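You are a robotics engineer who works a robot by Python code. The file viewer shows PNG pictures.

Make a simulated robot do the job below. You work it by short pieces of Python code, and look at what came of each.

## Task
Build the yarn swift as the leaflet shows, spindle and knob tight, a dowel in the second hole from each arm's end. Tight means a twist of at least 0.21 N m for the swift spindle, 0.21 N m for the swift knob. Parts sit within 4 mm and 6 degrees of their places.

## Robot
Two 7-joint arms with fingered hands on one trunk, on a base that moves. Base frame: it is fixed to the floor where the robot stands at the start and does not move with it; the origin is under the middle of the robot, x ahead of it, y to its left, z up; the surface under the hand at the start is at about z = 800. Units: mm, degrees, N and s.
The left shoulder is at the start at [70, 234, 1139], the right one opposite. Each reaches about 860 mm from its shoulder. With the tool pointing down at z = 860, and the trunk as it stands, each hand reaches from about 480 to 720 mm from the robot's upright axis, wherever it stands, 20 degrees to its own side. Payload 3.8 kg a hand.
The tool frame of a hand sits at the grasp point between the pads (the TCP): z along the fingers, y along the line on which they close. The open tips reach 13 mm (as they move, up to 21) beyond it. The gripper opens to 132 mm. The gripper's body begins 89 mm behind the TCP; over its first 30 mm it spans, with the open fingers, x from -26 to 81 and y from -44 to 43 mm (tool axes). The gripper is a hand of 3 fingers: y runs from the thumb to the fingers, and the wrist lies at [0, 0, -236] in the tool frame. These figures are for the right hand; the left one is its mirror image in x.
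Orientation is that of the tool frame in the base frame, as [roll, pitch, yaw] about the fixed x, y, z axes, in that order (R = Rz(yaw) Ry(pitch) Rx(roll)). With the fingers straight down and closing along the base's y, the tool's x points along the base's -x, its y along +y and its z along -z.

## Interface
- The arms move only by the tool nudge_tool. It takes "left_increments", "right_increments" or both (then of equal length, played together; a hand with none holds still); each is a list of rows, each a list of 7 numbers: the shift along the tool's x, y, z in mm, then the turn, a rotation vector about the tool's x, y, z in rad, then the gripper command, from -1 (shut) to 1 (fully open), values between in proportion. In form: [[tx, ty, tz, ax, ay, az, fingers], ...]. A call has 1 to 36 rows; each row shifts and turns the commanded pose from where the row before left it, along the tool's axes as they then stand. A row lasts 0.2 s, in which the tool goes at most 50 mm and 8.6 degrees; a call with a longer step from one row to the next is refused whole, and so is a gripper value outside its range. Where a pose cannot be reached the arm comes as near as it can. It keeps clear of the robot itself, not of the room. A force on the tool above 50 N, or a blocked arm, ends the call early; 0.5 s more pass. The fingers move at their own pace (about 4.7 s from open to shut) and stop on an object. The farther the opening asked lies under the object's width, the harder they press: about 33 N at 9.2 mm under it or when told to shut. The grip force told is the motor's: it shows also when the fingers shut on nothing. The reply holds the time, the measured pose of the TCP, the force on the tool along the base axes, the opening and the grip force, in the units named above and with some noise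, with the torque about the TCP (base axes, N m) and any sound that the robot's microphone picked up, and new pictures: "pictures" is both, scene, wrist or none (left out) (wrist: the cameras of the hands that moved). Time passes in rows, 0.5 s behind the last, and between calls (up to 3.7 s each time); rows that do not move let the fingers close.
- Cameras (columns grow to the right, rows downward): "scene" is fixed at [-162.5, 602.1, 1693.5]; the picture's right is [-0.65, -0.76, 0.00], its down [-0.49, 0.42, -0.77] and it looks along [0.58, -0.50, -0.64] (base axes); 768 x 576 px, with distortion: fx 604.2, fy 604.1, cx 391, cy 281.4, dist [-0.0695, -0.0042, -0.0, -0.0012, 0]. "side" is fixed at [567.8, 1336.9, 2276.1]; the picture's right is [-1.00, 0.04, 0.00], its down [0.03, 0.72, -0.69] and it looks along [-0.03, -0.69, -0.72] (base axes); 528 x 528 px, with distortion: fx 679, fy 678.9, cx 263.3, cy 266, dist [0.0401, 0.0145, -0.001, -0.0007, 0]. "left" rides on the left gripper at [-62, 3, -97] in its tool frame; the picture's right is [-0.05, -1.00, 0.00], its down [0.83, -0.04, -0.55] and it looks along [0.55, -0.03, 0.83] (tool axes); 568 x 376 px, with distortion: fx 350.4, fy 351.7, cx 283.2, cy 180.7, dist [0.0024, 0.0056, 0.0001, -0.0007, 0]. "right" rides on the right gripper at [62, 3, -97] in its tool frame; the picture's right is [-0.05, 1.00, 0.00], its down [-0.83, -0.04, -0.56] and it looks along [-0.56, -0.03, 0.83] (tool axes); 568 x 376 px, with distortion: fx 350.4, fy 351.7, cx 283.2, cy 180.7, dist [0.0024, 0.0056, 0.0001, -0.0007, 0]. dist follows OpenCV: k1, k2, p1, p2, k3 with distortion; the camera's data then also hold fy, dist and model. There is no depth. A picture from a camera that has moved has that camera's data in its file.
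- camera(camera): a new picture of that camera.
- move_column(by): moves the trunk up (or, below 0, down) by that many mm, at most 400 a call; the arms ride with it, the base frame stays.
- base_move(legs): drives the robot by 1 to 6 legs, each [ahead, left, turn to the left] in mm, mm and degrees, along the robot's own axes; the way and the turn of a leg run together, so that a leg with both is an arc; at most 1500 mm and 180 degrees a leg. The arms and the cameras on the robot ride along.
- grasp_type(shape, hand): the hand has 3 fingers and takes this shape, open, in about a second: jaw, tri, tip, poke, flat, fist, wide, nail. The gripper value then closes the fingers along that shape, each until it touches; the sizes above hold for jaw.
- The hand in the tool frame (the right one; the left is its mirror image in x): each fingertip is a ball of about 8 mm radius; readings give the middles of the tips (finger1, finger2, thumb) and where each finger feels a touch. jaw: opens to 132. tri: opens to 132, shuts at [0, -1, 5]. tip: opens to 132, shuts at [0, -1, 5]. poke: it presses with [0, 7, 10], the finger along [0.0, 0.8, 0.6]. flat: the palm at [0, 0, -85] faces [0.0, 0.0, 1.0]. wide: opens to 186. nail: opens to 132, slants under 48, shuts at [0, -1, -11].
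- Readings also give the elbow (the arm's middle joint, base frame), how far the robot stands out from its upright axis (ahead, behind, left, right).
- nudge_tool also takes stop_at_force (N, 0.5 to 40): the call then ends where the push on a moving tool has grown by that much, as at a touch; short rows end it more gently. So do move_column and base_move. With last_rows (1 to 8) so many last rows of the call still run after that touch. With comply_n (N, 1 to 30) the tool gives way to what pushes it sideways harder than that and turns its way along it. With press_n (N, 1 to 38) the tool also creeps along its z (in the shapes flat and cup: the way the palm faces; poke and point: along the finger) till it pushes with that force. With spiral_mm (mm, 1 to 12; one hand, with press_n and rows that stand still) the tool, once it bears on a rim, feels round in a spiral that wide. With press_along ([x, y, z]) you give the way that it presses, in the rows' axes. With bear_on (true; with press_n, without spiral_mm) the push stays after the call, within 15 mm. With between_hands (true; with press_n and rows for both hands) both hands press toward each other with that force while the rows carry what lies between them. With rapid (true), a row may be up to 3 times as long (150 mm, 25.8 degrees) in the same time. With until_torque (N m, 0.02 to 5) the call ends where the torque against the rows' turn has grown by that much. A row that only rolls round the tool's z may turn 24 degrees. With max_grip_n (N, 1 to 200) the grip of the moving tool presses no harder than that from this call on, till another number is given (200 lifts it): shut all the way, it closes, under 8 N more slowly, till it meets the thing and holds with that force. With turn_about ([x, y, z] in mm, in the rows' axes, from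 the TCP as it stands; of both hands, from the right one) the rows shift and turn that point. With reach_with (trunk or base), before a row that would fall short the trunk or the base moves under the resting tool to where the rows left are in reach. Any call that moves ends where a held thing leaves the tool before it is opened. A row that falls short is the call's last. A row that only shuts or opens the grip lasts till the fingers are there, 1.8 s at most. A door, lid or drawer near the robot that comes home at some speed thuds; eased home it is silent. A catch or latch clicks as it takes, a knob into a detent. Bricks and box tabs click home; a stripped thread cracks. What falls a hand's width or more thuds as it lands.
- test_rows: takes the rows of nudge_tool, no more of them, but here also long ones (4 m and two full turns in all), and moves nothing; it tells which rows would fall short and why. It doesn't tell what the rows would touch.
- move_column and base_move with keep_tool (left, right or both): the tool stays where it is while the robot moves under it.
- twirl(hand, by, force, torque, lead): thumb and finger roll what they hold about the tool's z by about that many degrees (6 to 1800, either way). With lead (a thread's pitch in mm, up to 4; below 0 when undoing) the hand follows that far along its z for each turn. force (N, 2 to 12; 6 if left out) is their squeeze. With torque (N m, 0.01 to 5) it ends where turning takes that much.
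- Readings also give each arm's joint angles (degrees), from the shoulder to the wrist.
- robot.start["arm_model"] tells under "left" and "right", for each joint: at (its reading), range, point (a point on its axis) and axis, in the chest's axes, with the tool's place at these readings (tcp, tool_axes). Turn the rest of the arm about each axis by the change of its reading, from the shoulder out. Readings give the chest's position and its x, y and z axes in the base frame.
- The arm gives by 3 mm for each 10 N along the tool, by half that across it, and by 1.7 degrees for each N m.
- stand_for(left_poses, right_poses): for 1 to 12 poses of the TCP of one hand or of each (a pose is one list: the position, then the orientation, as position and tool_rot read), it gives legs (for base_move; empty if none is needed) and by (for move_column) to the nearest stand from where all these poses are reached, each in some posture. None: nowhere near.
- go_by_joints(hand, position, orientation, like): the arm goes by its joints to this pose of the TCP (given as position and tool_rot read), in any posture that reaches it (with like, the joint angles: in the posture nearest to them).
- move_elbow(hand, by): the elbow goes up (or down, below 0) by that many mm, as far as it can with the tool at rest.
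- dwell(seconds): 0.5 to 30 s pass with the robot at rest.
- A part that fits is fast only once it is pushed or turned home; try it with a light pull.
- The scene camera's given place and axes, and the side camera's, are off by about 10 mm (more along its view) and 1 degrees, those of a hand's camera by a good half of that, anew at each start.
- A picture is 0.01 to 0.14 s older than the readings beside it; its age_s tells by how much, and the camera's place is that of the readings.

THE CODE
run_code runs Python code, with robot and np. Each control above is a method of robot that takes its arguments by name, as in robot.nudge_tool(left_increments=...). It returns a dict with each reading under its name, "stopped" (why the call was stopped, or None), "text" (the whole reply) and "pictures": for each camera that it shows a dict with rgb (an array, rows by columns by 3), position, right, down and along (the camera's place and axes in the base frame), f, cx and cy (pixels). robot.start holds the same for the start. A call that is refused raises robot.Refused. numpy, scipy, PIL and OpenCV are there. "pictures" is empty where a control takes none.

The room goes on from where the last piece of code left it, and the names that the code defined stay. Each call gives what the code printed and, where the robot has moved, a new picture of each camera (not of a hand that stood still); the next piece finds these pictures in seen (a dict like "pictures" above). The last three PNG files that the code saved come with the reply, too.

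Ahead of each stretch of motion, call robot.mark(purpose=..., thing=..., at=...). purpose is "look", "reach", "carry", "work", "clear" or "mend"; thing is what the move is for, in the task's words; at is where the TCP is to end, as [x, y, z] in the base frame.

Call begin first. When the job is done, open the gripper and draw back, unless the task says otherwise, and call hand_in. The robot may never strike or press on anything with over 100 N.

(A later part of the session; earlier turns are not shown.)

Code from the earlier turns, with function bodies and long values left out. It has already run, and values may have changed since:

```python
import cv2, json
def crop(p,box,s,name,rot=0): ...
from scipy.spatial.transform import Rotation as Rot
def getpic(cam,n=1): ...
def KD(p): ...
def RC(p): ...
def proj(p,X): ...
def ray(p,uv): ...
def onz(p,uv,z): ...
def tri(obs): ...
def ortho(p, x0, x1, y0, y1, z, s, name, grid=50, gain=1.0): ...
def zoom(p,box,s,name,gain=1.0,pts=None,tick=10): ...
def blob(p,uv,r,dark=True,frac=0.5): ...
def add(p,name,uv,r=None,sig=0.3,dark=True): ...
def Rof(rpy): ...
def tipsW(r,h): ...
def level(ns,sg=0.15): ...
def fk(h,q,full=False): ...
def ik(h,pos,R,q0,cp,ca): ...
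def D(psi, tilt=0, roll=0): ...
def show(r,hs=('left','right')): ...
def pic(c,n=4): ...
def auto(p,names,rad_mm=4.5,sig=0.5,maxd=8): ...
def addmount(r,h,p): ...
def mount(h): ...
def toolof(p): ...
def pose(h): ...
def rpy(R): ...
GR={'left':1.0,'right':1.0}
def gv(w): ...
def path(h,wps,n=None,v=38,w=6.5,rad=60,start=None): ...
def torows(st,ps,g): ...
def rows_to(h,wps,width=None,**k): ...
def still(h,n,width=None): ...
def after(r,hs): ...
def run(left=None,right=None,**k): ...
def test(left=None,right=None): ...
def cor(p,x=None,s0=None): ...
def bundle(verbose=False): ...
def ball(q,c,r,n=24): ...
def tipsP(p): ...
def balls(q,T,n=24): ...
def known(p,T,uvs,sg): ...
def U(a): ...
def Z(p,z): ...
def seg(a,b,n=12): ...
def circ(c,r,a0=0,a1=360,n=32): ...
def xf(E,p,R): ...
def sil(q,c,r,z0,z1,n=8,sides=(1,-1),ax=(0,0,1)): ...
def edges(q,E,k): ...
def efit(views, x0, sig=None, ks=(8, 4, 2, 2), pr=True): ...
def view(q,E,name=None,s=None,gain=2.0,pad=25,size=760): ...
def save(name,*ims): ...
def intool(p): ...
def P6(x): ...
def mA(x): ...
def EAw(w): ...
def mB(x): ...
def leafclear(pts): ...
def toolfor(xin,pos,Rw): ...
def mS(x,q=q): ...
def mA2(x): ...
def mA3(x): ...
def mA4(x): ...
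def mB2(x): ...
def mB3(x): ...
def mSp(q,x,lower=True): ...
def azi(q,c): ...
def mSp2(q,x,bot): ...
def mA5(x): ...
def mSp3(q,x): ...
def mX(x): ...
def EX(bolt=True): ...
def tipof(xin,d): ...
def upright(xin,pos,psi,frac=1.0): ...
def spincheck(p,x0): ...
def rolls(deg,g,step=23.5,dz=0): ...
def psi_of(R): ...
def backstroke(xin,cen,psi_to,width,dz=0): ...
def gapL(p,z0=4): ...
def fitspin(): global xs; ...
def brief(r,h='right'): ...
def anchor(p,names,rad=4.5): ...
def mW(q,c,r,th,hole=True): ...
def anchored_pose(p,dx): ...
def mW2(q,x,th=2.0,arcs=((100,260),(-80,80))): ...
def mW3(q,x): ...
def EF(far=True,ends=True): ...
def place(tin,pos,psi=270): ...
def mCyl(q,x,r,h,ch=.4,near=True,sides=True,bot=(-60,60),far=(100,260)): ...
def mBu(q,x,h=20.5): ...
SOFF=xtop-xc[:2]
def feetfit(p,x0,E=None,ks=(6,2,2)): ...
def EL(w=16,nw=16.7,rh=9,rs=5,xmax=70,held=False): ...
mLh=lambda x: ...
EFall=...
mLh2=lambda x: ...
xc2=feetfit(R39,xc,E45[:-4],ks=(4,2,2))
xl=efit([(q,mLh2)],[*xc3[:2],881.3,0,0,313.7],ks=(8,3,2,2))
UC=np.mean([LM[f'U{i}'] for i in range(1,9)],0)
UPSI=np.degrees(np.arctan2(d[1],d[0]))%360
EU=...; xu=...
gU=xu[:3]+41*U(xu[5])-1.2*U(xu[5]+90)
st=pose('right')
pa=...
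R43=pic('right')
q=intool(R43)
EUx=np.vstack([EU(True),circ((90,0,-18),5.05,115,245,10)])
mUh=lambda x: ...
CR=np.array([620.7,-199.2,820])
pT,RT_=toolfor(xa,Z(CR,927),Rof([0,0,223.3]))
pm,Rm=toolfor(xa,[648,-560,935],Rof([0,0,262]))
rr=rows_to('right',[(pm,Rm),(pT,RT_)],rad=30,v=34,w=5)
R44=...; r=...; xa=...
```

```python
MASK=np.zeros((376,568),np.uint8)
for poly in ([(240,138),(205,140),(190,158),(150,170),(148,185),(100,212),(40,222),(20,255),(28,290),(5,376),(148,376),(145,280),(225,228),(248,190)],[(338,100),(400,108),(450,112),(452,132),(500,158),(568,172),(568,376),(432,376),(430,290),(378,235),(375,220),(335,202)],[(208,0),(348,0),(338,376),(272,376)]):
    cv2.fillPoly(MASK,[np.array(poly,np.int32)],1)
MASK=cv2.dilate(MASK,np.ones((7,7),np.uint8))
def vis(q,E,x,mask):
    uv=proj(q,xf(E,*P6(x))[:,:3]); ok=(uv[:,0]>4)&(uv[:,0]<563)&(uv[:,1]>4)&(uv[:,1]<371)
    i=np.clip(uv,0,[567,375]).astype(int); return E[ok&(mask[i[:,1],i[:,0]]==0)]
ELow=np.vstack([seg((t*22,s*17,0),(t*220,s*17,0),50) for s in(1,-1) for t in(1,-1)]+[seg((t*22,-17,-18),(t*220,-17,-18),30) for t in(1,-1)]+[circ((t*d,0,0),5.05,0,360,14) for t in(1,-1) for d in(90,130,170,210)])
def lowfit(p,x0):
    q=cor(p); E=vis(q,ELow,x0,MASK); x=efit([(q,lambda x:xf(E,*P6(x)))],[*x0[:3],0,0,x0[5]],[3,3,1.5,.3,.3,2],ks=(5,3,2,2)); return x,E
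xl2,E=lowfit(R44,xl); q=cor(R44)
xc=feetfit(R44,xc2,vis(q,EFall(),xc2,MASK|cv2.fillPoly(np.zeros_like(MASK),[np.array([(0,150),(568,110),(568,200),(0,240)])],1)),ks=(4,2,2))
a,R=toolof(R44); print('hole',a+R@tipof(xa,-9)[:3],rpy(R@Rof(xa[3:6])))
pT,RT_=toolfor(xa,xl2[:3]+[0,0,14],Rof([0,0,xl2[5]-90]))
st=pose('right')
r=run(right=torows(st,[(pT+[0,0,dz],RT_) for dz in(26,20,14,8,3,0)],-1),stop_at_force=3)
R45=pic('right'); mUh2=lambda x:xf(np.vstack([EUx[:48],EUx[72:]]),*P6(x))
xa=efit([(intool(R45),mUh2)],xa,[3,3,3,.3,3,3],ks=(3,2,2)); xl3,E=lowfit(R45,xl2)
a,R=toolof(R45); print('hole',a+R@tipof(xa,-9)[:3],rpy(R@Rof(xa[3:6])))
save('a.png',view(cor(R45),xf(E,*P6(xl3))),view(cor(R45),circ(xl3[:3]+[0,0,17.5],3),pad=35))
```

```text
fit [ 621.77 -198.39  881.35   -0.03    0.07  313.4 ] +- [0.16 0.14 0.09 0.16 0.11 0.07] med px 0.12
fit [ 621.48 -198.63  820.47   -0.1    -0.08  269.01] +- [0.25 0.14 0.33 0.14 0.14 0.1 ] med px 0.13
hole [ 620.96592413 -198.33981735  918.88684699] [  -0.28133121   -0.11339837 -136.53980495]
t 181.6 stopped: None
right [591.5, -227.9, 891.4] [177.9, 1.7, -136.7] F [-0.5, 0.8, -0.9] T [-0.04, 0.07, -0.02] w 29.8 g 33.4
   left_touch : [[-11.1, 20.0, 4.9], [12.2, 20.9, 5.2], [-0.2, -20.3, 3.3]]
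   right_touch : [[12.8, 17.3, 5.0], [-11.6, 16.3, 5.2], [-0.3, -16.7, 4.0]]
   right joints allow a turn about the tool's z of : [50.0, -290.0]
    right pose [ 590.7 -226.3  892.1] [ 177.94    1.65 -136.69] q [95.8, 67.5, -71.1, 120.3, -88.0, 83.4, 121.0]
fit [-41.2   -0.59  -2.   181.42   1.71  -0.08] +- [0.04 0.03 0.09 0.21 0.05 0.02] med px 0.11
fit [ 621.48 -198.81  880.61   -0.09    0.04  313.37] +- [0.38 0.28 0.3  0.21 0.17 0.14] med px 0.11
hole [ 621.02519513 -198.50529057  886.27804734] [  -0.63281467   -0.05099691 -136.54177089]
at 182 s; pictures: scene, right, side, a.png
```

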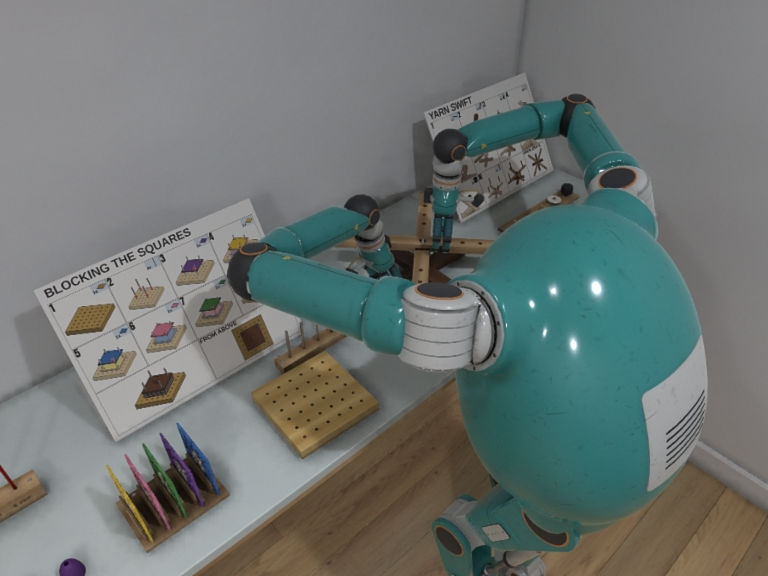

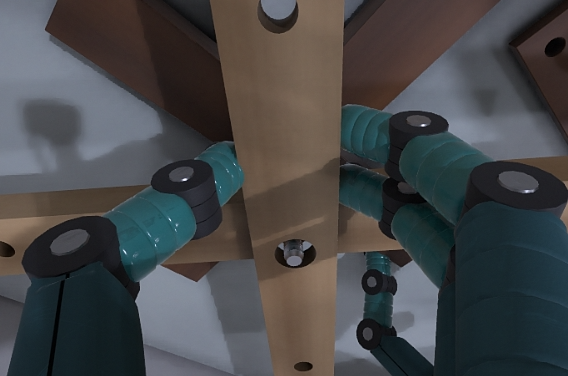

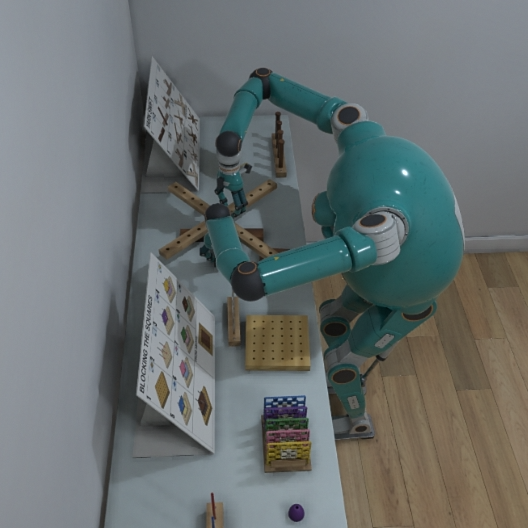

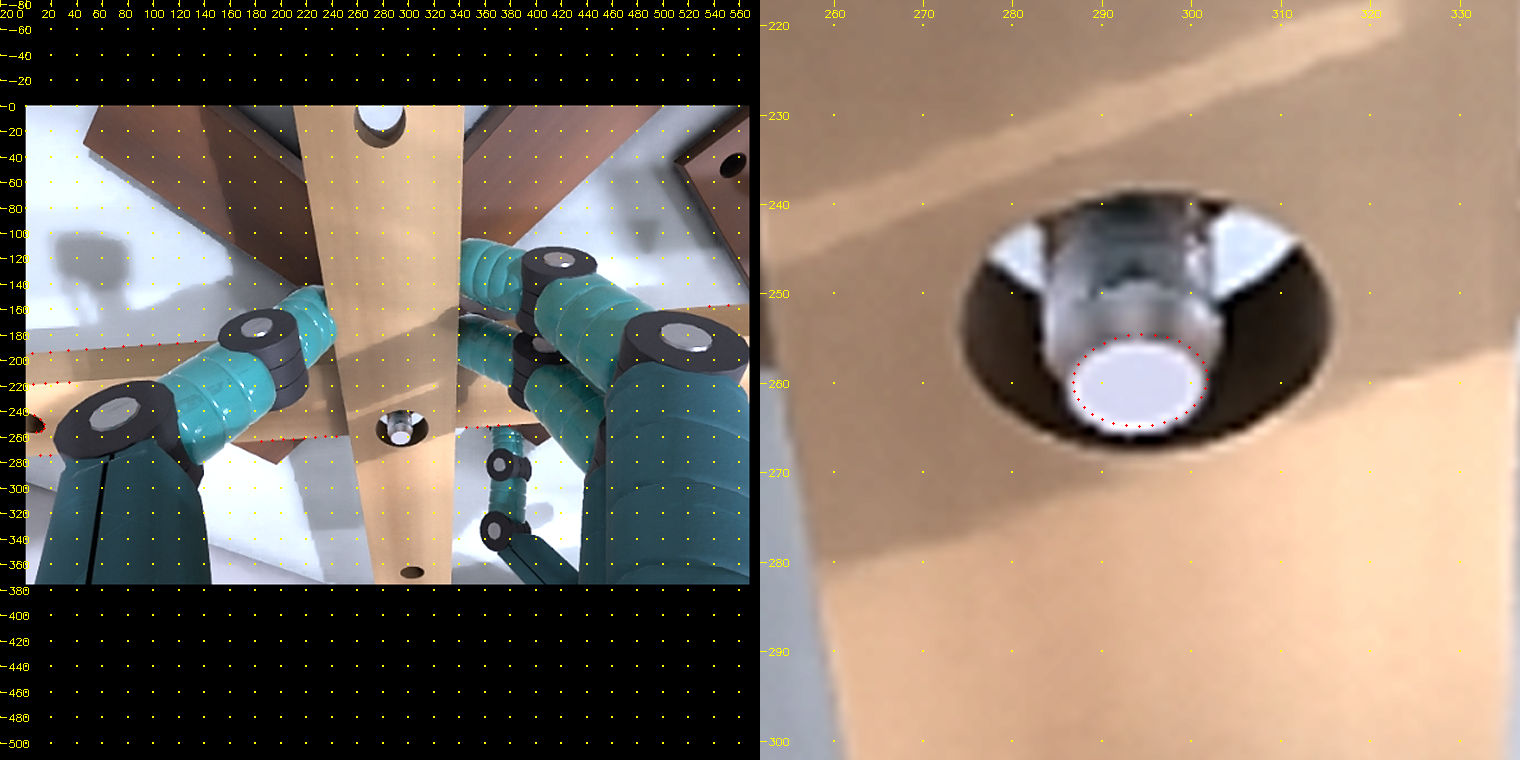

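```python
pa,Ra=pose('right')
Rn=Ra@Rot.from_euler('x',0.3,degrees=True).as_matrix()
r=run(right=torows((pa,Ra),[(pa+[.35,-.3,-dz],Rn) for dz in(1,2.5,4,5.5,7,9,11,13,14.7)],-1),stop_at_force=3)
R46=pic('right')
xa2_=efit([(intool(R46),mUh2)],xa,[3,3,3,.3,3,3],ks=(8,3,2,2)); xl4,E=lowfit(R46,xl3)
a,R=toolof(R46); print('upper top',a+R@xa2_[:3],rpy(R@Rof(xa2_[3:6])))
zoom(R46,(200,200,400,330),7,'a.png',gain=2.)
```

```text
t 183.8 stopped: None
right [591.5, -227.1, 877.4] [178.3, 1.8, -136.8] F [-0.6, 1.1, -0.1] T [-0.05, 0.0, -0.01] w 29.9 g 33.1
   left_touch : [[-10.9, 19.4, 5.3], [11.6, 19.8, 5.5], [0.1, -19.8, 2.8]]
   right_touch : [[11.7, 15.9, 5.2], [-12.2, 17.0, 5.7], [-0.1, -17.1, 3.7]]
   right joints allow a turn about the tool's z of : [50.0, -290.0]
    right pose [ 591.6 -225.7  878.2] [ 178.53    1.84 -136.79] q [96.7, 67.4, -73.5, 120.6, -89.4, 81.8, 121.6]
fit [-41.24  -0.68  -1.9  181.19   1.83  -0.07] +- [0.04 0.03 0.09 0.2  0.05 0.02] med px 0.12
fit [ 622.07 -198.26  881.12    0.08   -0.03  313.24] +- [2.11 2.23 0.51 0.22 0.26 0.33] med px 0.11
upper top [ 622.13871013 -198.07324377  881.43516328] [  -0.28232599    0.0170128  -136.67978397]
at 184 s; pictures: scene, right, side, a.png
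```

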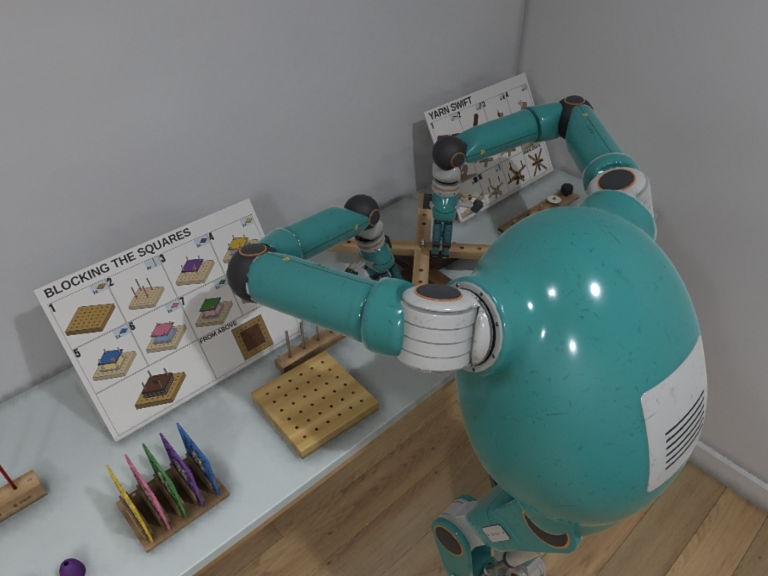

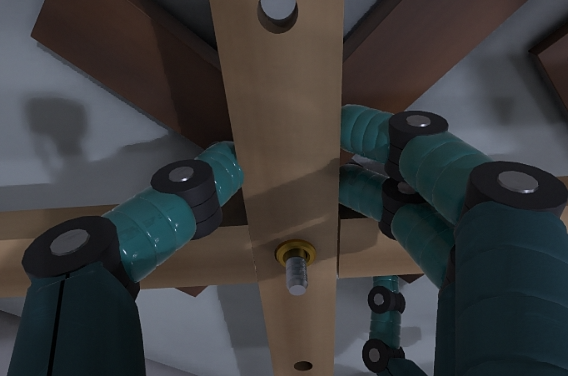

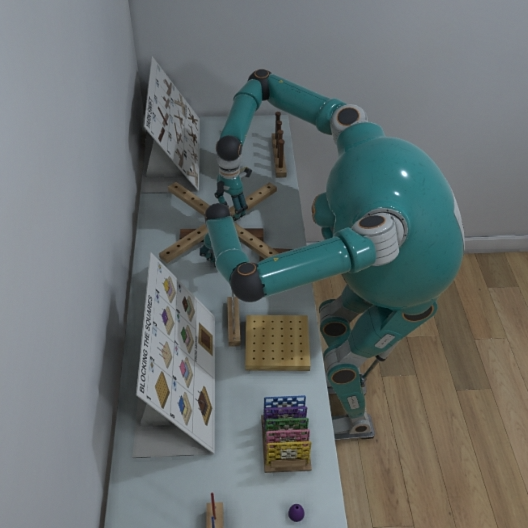

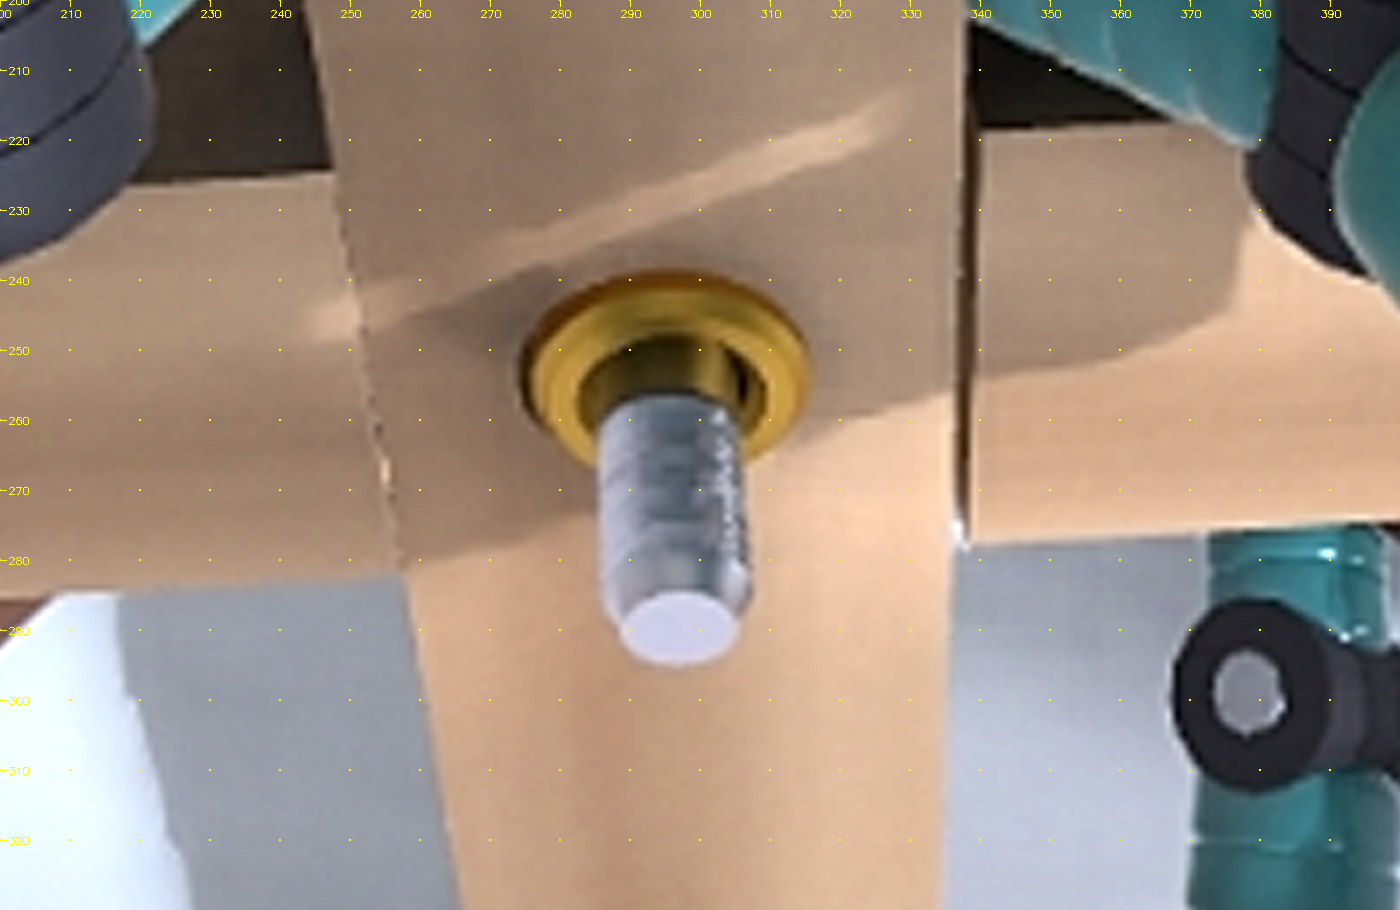

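```python
robot.mark(purpose='clear',thing='upper swift arm',at=[591,-226,925])
r=run(right=still('right',1,46))
R47=pic('right',3)
xu=efit([(cor(R47),mUh2)],[622,-198,881.4,0,0,223.3],[3,3,3,.3,3,3],ks=(8,3,2,2))
W2=np.array([589.8,-683.8,821.3])
pa,Ra=pose('right')
rr=rows_to('right',[(Z(pa,925),None),(Z(W2+[0,45,0],912),D(270)),(Z(W2,866),None)],rad=25,width=50)
if test(right=rr):
    robot.mark(purpose='reach',thing='second washer',at=Z(W2,825).tolist())
    r=run(right=rr)
    R48=pic('right'); q=cor(R48)
    xw=efit([(q,lambda x:mW2(q,x))],[*W2,0,0,0],[3,3,1,.15,.15,.01],ks=(10,5,2,2))
    save('a.png',view(q,mW2(q,xw),gain=1.5))
```

```text
t 184.9 stopped: None
right [591.5, -227.3, 877.6] [178.4, 1.7, -136.7] F [0.0, -1.2, 0.1] T [0.04, 0.0, 0.03] w 46.4 g 0.1
   left_mean force : [0.08, 0.5, 0.68]
   left_touch : [[-10.8, 20.0, 5.1], [12.0, 20.1, 5.6], [0.2, -20.5, 3.2]]
   right_mean force : [0.02, 0.08, 0.21]
   right joints allow a turn about the tool's z of : [50.0, -290.0]
    right pose [ 591.7 -225.9  878.4] [ 178.53    1.93 -136.81] q [96.6, 67.5, -73.5, 120.7, -89.5, 81.7, 121.6]
fit [ 622.36 -197.72  881.74    0.05   -0.41  223.46] +- [0.04 0.04 0.08 0.21 0.05 0.02] med px 0.12
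every row is in reach
right fingertips at the last pose, as now bent (base frame): [[558.0, -697.0, 861.0], [558.0, -673.0, 861.0], [621.0, -685.0, 862.0]]
t 189.1 stopped: None
right [588.5, -685.0, 864.5] [179.7, 0.0, -90.1] F [-0.1, -0.1, -0.2] T [0.02, -0.01, 0.0] w 49.7 g 0.0
   left_touch : [[-11.2, 20.2, 5.6], [12.6, 19.5, 5.0], [0.2, -20.2, 3.0]]
   right joints allow a turn about the tool's z of : [180.0, -160.0]
    right pose [ 587.3 -685.2  866.5] [179.65  -0.07 -90.1 ] q [72.2, 103.4, -73.1, 78.3, -71.1, 71.4, -8.2]
fit [ 588.78 -683.03  822.36   -0.03   -0.     -0.  ] +- [0.04 0.1  0.23 0.15 0.15 0.01] med px 0.12
at 189 s; pictures: scene, right, side, a.png
```

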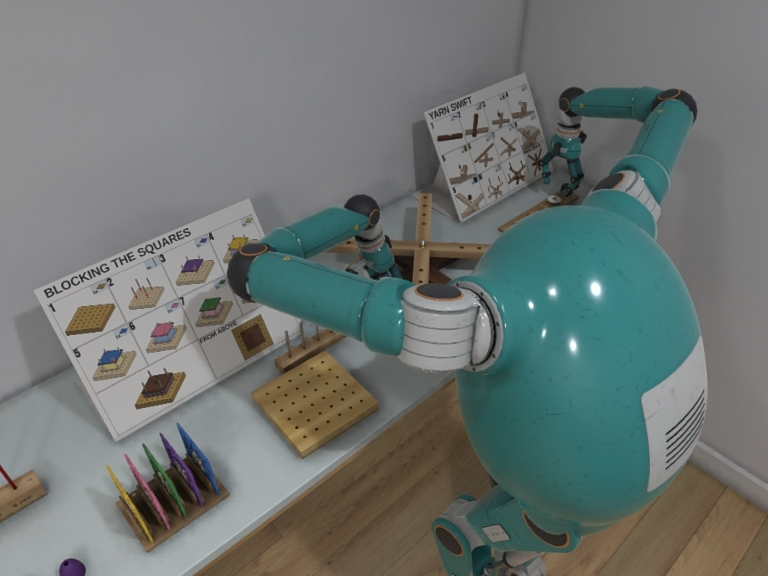

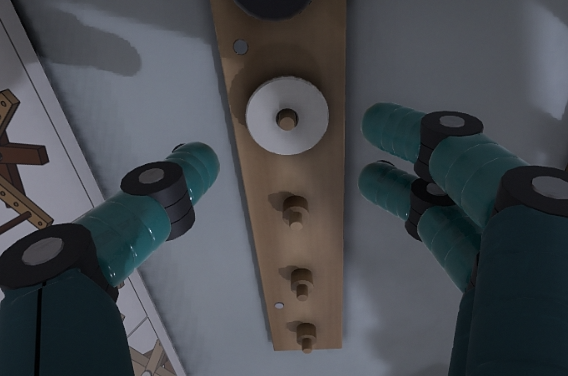

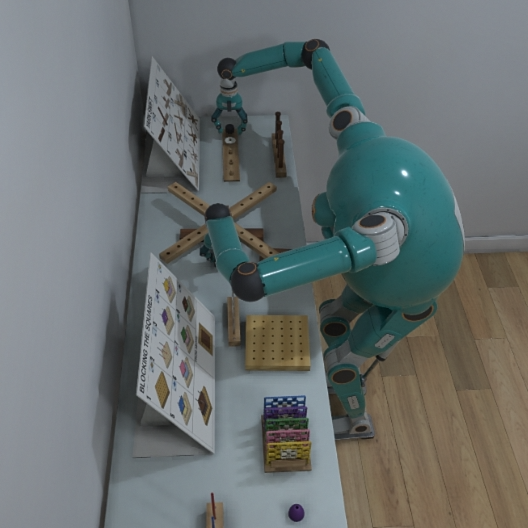

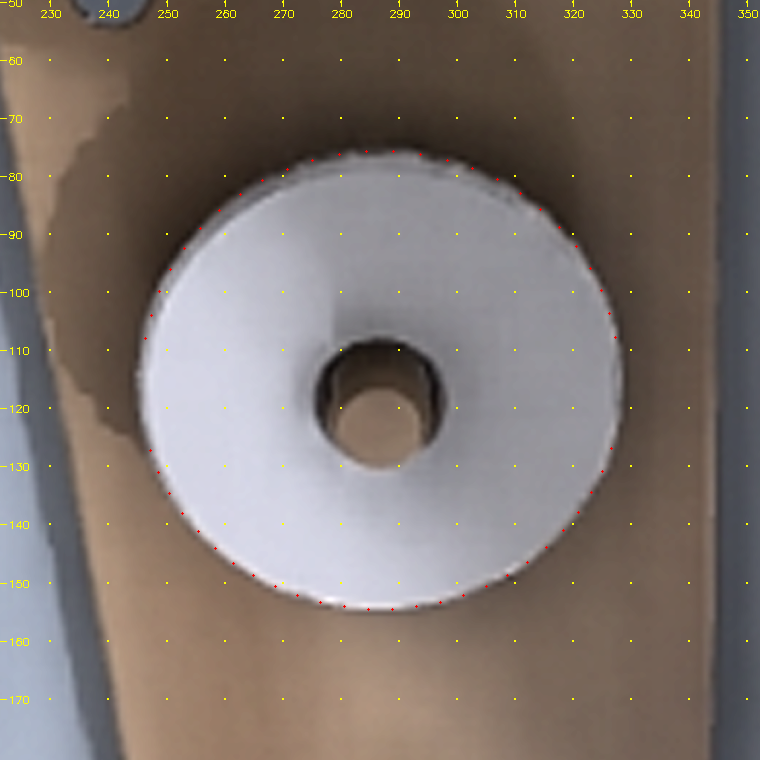

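```python
pT,RT_=place([-.2,0,3.6],xw[:3])
r=run(right=rows_to('right',[(pT+[0,0,22],RT_),(pT,None)],n=6,rad=8,width=46))
R49=pic('right'); q=intool(R49); xw_=efit([(q,lambda x:mW2(q,x))],[0,0,3.8,180,0,0],[3,3,3,.3,.3,.01])
e=xw_[:3]-[-.2,0,3.6]; print(e)
if np.abs(e).max()<3:
    r=run(right=[[*(0.8*e),0,0,0,gv(42)]]+still('right',3,0),max_grip_n=6)
    if r['right_grip_force']>3 and r['right_width']>28:
        robot.mark(purpose='carry',thing='second washer',at=[621,-199,896])
        pa,Ra=pose('right')
        r=run(right=torows((pa,Ra),[(pa+[0,0,dz],Ra) for dz in(3,9)],-1)+rows_to('right',[(pa+[0,0,70],None),([598,-540,945],D(270)),([621,-199,964],D(270))],rad=40,start=(pa+[0,0,9],Ra)))
        R50=pic('right'); q=intool(R50); xw_=efit([(q,lambda x:mW3(q,x))],[-.2,0,3.6,180,0,0],[3,3,.3,3,3,.01],ks=(3,2,2))
```

```text
t 190.8 stopped: None
right [591.2, -682.7, 826.2] [-179.6, 0.0, -90.1] F [0.3, 0.4, 0.6] T [0.01, -0.04, 0.01] w 45.2 g 0.0
   left_touch : [[-11.5, 19.8, 3.9], [10.9, 20.6, 5.0], [0.7, -20.6, 2.4]]
   right joints allow a turn about the tool's z of : [180.0, -160.0]
    right pose [ 589.4 -682.6  825.4] [-179.67   -0.14  -90.19] q [73.5, 101.1, -80.1, 78.1, -70.2, 64.6, -8.2]
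fit [  0.23  -0.03   4.15 179.98  -0.04   0.  ] +- [0.11 0.04 0.21 0.24 0.26 0.01] med px 0.14
[ 0.43221821 -0.02869245  0.54785981]
t 192.5 stopped: None
right [590.3, -681.6, 824.1] [-179.6, 0.0, -90.1] F [-0.5, 1.0, 0.9] T [0.01, -0.05, 0.04] w 29.7 g 4.2
   left_mean force : [0.04, 0.06, 0.46]
   left_touch : [[-10.6, 19.6, 4.7], [11.7, 20.2, 4.5], [0.3, -19.6, 2.2]]
   right_mean force : [0.92, -0.08, -0.01]
   right_touch : [[8.2, 18.8, 4.8], [-8.5, 18.1, 5.1], [-0.4, -15.8, 4.7]]
   right joints allow a turn about the tool's z of : [180.0, -160.0]
    right pose [ 589.9 -682.7  824.4] [-179.65   -0.04  -90.17] q [73.4, 101.0, -80.1, 78.0, -70.2, 64.5, -8.3]
t 197.2 stopped: None
right [621.4, -199.5, 965.5] [180.0, 0.1, -89.7] F [0.1, -0.4, 0.6] T [-0.02, 0.01, -0.01] w 30.7 g 5.5
   left_touch : [[-10.8, 20.0, 3.9], [12.3, 20.2, 5.3], [0.5, -20.0, 2.6]]
   right_touch : [[7.9, 18.5, 5.1], [-7.2, 19.0, 5.0], [-0.1, -16.3, 4.1]]
   right joints allow a turn about the tool's z of : [100.0, -240.0]
    right pose [ 619.8 -199.7  965.4] [179.81   0.21 -89.69] q [105.7, 61.5, -68.0, 110.7, -80.8, 93.4, 73.3]
fit [ -0.47   1.51   3.29 180.3   -1.56  -0.  ] +- [0.14 0.06 0.26 0.52 0.43 0.01] med px 0.22
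at 197 s; pictures: scene, right, side
```

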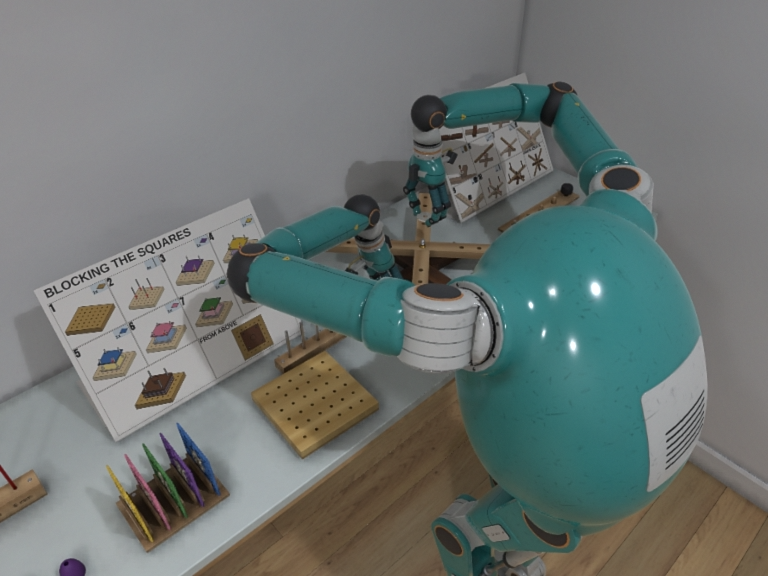

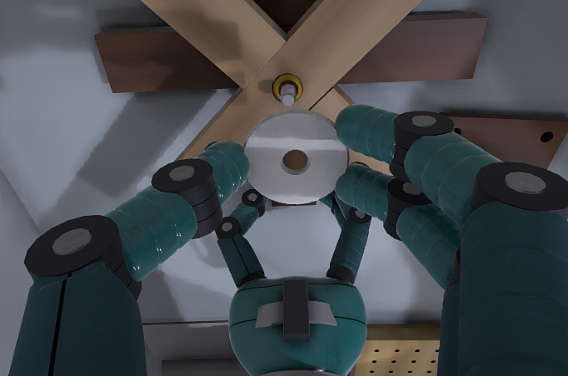

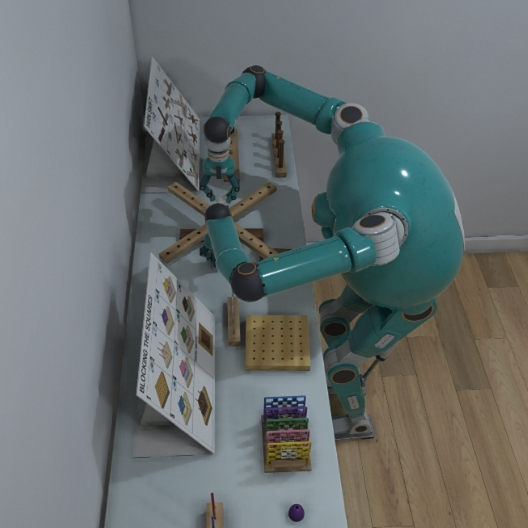

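```python
def mkmask(polys,d=7):
    m=np.zeros((376,568),np.uint8)
    for poly in polys: cv2.fillPoly(m,[np.array(poly,np.int32)],1)
    return cv2.dilate(m,np.ones((d,d),np.uint8))
THUMB=[(245,138),(205,140),(190,156),(150,168),(148,185),(100,212),(40,222),(20,255),(28,290),(5,376),(150,376),(148,280),(228,230),(252,190)]
FING=[(330,100),(400,106),(455,110),(456,132),(500,158),(568,172),(568,376),(430,376),(428,290),(375,235),(372,222),(328,202)]
MASKW=mkmask([THUMB,FING,[(238,104),(350,104),(350,208),(238,208)]])
ECross=np.vstack([seg((t*20,s*17,0),(t*220,s*17,0),50) for s in(1,-1) for t in(1,-1)]+[seg((s*17,t*20,0),(s*17,t*220,0),50) for s in(1,-1) for t in(1,-1)]+[circ((t*d,0,0),5.05,0,360,14) for t in(1,-1) for d in(90,130,170,210)]+[circ((0,t*d,0),5.05,0,360,14) for t in(1,-1) for d in(90,130,170,210)])
def crossfit(p,x0,mask,ks=(8,4,2,2)):
    q=cor(p); E=vis(q,ECross,x0,mask); x=efit([(q,lambda x:xf(E,*P6(x)))],[x0[0],x0[1],881.3,0,0,x0[5]],[3,3,1.2,.4,.4,3],ks=ks); return x,E
xk,E=crossfit(R50,[621,-199,881.3,0,0,313.4],MASKW); qq=cor(R50)
xt=efit([(qq,lambda x:np.vstack([circ((x[0],x[1],xk[2]+18),3,0,360,20),sil(qq,(x[0],x[1],xk[2]),4,8,15)]))],xk[:2],ks=(3,2,2)); KOFF=xt-xk[:2]; print(KOFF)
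im=view(qq,np.vstack([xf(E,*P6(xk)),circ((*xt,xk[2]+18),3)]))
WIN=[-.45,1.5,6.3]
pT,RT_=place(WIN,[*xt,xk[2]+18+2.5])
r=run(right=rows_to('right',[(pT+[0,0,22],RT_),(pT,None)],n=6,rad=8))
R51=pic('right'); xk2,E=crossfit(R51,xk,MASKW); a,R=toolof(R51); err=xk2[:3]+[*KOFF,18]-(a+R@WIN); print('stud - hole',err)
save('a.png',im,view(cor(R51),circ(xk2[:3]+[*KOFF,18],3),gain=1.5))
```

```text
fit [ 622.36 -199.05  884.83   -0.41   -0.27  312.39] +- [0.08 0.24 0.56 0.37 0.37 0.13] med px 0.29
fit [ 620.87 -198.8 ] +- [0.06 0.08] med px 0.25
[-1.48898716  0.24147353]
t 198.8 stopped: None
right [622.2, -198.9, 911.8] [-179.9, -0.1, -90.1] F [-0.2, -0.8, 0.4] T [0.02, -0.02, 0.0] w 30.7 g 5.4
   left_touch : [[-10.3, 20.6, 4.6], [12.2, 21.0, 5.3], [0.6, -19.8, 3.2]]
   right_touch : [[8.6, 20.0, 4.9], [-7.9, 18.4, 4.8], [0.1, -15.7, 4.1]]
   right joints allow a turn about the tool's z of : [100.0, -240.0]
    right pose [ 623.3 -199.2  913.2] [-179.83   -0.05  -90.23] q [100.6, 59.8, -70.8, 111.5, -87.2, 89.1, 74.4]
fit [ 622.25 -199.05  883.07   -0.24   -0.31  313.25] +- [0.04 0.11 0.2  0.14 0.13 0.06] med px 0.03
stud - hole [-1.03374734 -0.0674255  -5.78771606]
at 199 s; pictures: scene, right, side, a.png
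```

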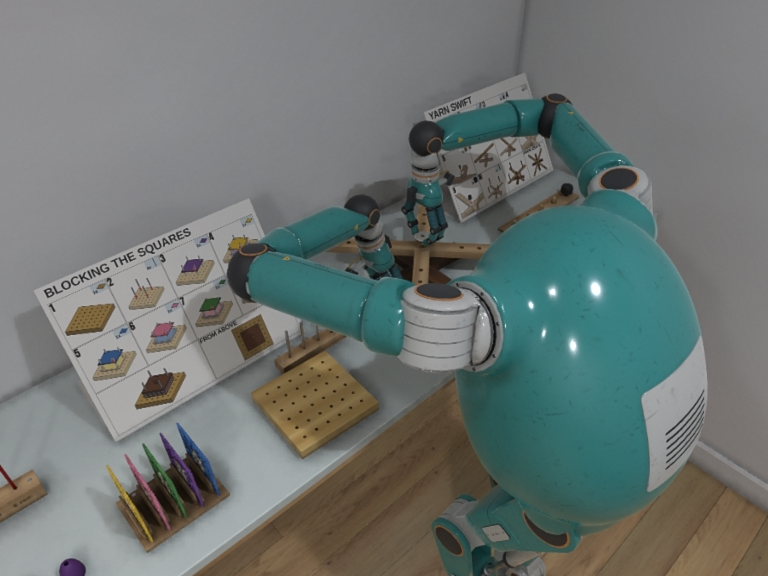

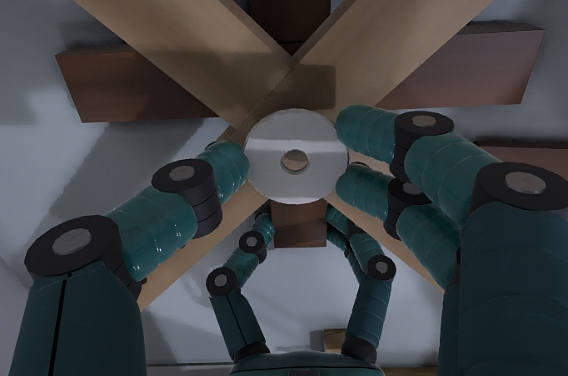

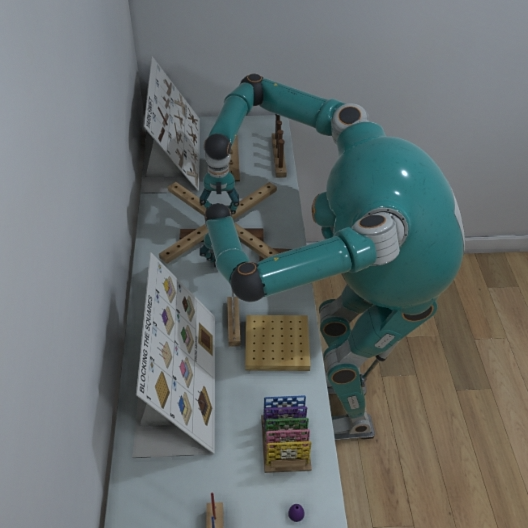

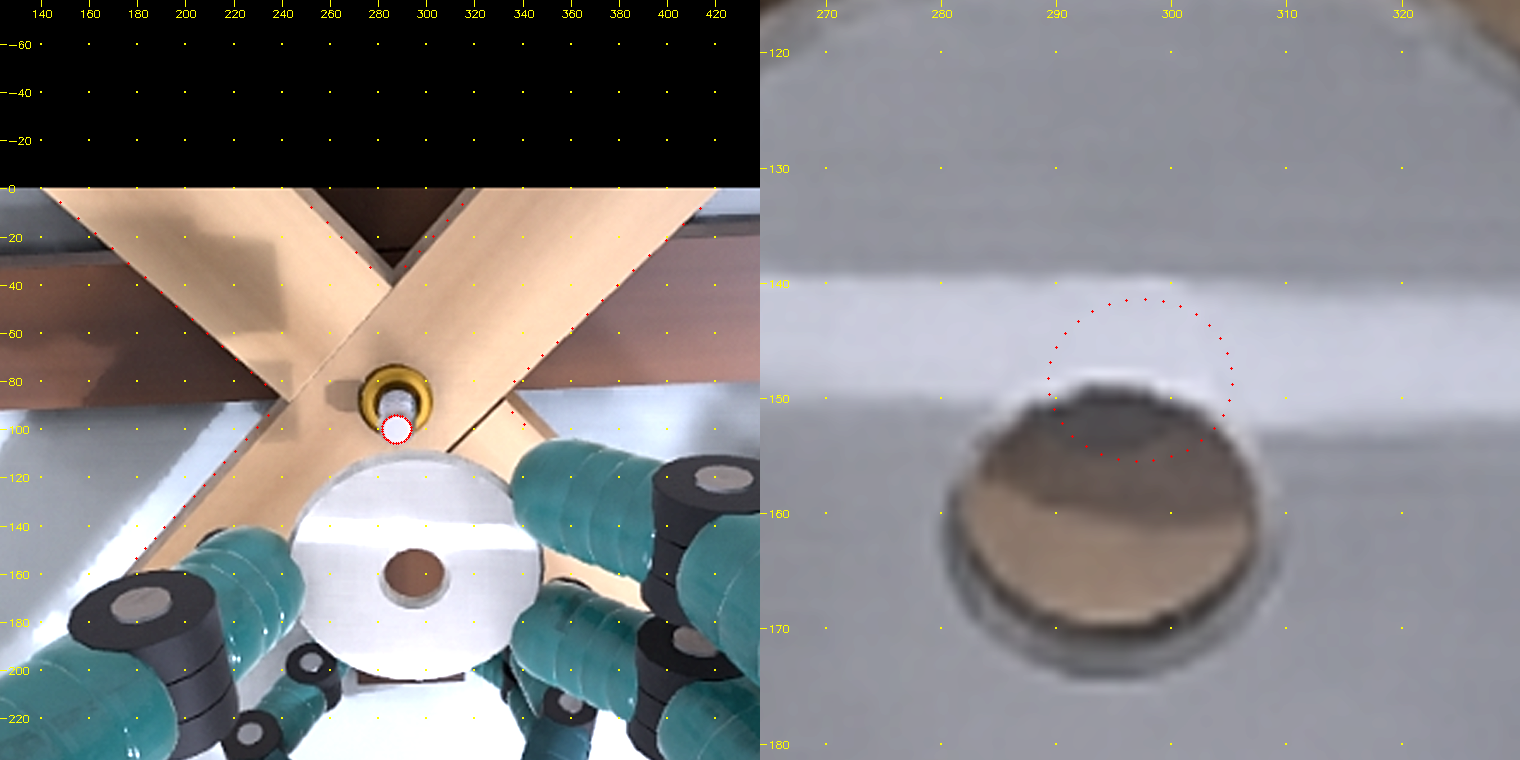

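```python
def outline(q,x,w,th,L,r0,holes=False,n=50):
    p,R=P6(x); c=R.T@(q['position']-p); E=[]
    for s in(1,-1):
        for t in(1,-1):
            z=-th if s*c[1]>w else 0; E.append(seg((t*r0,s*w,z),(t*(L-3),s*w,z),n))
            z=-th if s*c[0]>w else 0; E.append(seg((s*w,t*r0,z),(s*w,t*(L-3),z),n))
        z=-th if s*c[0]>L else 0; E.append(seg((s*L,-w+2,z),(s*L,w-2,z),8))
        z=-th if s*c[1]>L else 0; E.append(seg((-w+2,s*L,z),(w-2,s*L,z),8))
        if holes: E+=[circ((s*d,0,0),5.05,0,360,14) for d in(90,130,170,210)]+[circ((0,s*d,0),5.05,0,360,14) for d in(90,130,170,210)]
    return np.vstack(E)
def crossfit(p,x0,mask,ks=(6,3,2,2)):
    q=cor(p); x0=[x0[0],x0[1],881.3,0,0,x0[5]]; E=vis(q,outline(q,x0,17,18,230,32,True),x0,mask); x=efit([(q,lambda x:xf(E,*P6(x)))],x0,[3,3,1.2,.3,.3,3],ks=ks); return x,E
EBend=np.vstack([seg((20*t,s*100,0 if t<0 else -20),(20*t,s*127,0 if t<0 else -20),6) for s in(1,-1) for t in(-1,)]+[seg((-18,s*130,0),(18,s*130,0),8) for s in(1,-1)])
xk,E=crossfit(R50,[621,-199,881.3,0,0,313.4],MASKW); qq=cor(R50); xc=feetfit(R50,xc,EBend)
xt=efit([(qq,lambda x:np.vstack([circ((x[0],x[1],xk[2]+18),3,0,360,20),sil(qq,(x[0],x[1],xk[2]),4,8,15)]))],xk[:2],ks=(3,2,2)); KOFF=xt-xk[:2]; print(KOFF)
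xk2,E=crossfit(R51,xk,MASKW); xc2=feetfit(R51,xc,EBend); a,R=toolof(R51); err=xk2[:3]+[*KOFF,18]-(a+R@WIN); print('stud - hole',err,xc2[:3]+[*SOFF,79.5]-(a+R@WIN))
save('a.png',view(cor(R51),xf(E,*P6(xk2))),view(cor(R51),circ(xk2[:3]+[*KOFF,18],3),gain=1.9))
```

```text
fit [ 621.1  -197.82  882.68   -0.1    -0.13  313.34] +- [0.11 0.25 0.61 0.28 0.27 0.06] med px 0.0
fit [ 620.54 -197.58  820.72   -0.01    0.02  268.94] +- [0.2  0.11 0.16 0.15 0.15 0.07] med px 0.11
fit [ 620.78 -197.95] +- [0.05 0.07] med px 0.17
[-0.31670571 -0.12896312]
fit [ 622.26 -199.07  883.1    -0.26   -0.3   313.25] +- [0.06 0.14 0.24 0.22 0.21 0.1 ] med px 0.04
fit [ 621.5  -198.85  821.58   -0.02    0.03  268.95] +- [0.24 0.09 0.11 0.15 0.15 0.07] med px 0.05
stud - hole [ 0.14367653 -0.45783835 -5.75384807] [-0.0758354  -0.39384551 -5.77446362]
at 199 s; pictures: a.png
```

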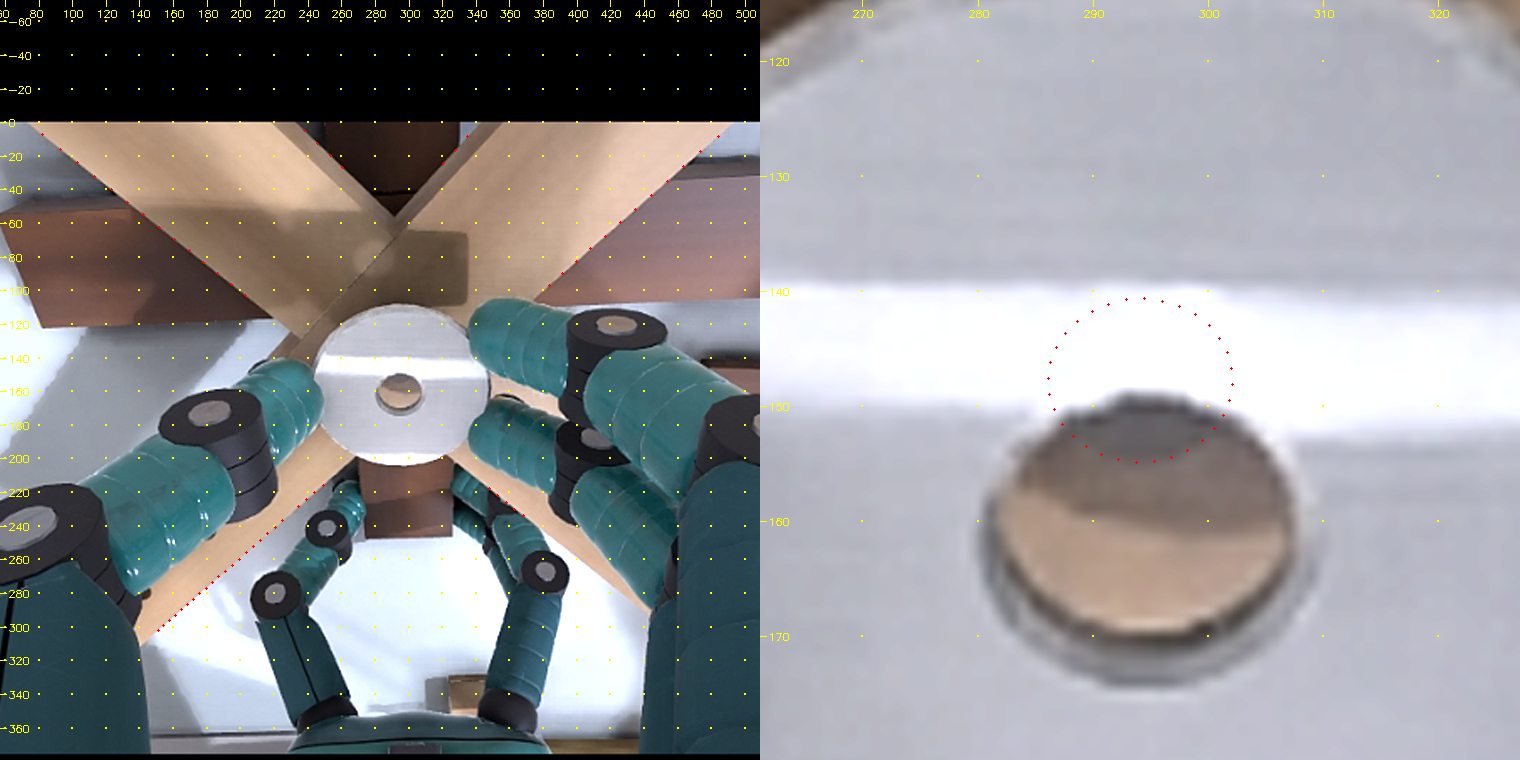

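```python
pa,Ra=pose('right')
r=run(right=torows((pa,Ra),[(pa+[0,-.35,-dz],Ra) for dz in(2.5,5,8,11,13.5,15)],-1),stop_at_force=2.5)
R52=pic('right'); q=intool(R52); x_=efit([(q,lambda x:mW2(q,x,arcs=((-45,65),(125,225))))],xw_,[3,3,1,3,3,.01],ks=(8,3,2))
im=zoom(R52,(220,90,370,230),5,None,gain=1.8)
if not r['stopped'] and np.abs(x_[:3]-xw_[:3]).max()<2 and r['right_grip_force']>3:
    robot.mark(purpose='clear',thing='second washer',at=[622,-199,898])
    r=run(right=still('right',1,44))
R53=pic('right')
save('a.png',im,zoom(R53,(220,90,370,230),5,None,gain=1.8))
```

```text
t 200.3 stopped: None
right [622.6, -199.4, 896.9] [-179.8, -0.1, -90.1] F [0.3, -0.5, -0.6] T [-0.03, -0.01, 0.01] w 30.7 g 6.4
   left_touch : [[-11.0, 19.7, 4.5], [11.8, 19.9, 4.6], [-0.2, -20.2, 3.3]]
   right_touch : [[8.4, 19.2, 4.8], [-7.7, 18.9, 4.8], [0.2, -16.3, 3.5]]
   right joints allow a turn about the tool's z of : [90.0, -240.0]
    right pose [ 623.4 -198.3  897.3] [-179.7    -0.12  -90.25] q [99.3, 59.4, -71.5, 111.5, -88.8, 87.9, 74.5]
fit [ -0.03   1.49   2.54 179.76  -0.9   -0.  ] +- [0.25 0.06 0.5  0.46 0.68 0.01] med px 0.11
t 201.5 stopped: None
right [622.5, -199.3, 896.8] [-179.8, -0.1, -90.1] F [0.0, 0.1, 0.0] T [0.01, -0.02, 0.03] w 43.3 g 0.1
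   left_mean force : [0.4, 0.02, 0.25]
   left_touch : [[-10.1, 20.0, 4.4], [12.5, 19.6, 4.7], [0.0, -19.7, 3.3]]
   right_mean force : [-0.15, 0.11, 0.36]
   right joints allow a turn about the tool's z of : [90.0, -240.0]
    right pose [ 623.4 -198.4  897.1] [-179.69   -0.12  -90.25] q [99.3, 59.4, -71.5, 111.5, -88.8, 87.9, 74.5]
at 202 s; pictures: scene, right, side, a.png
```

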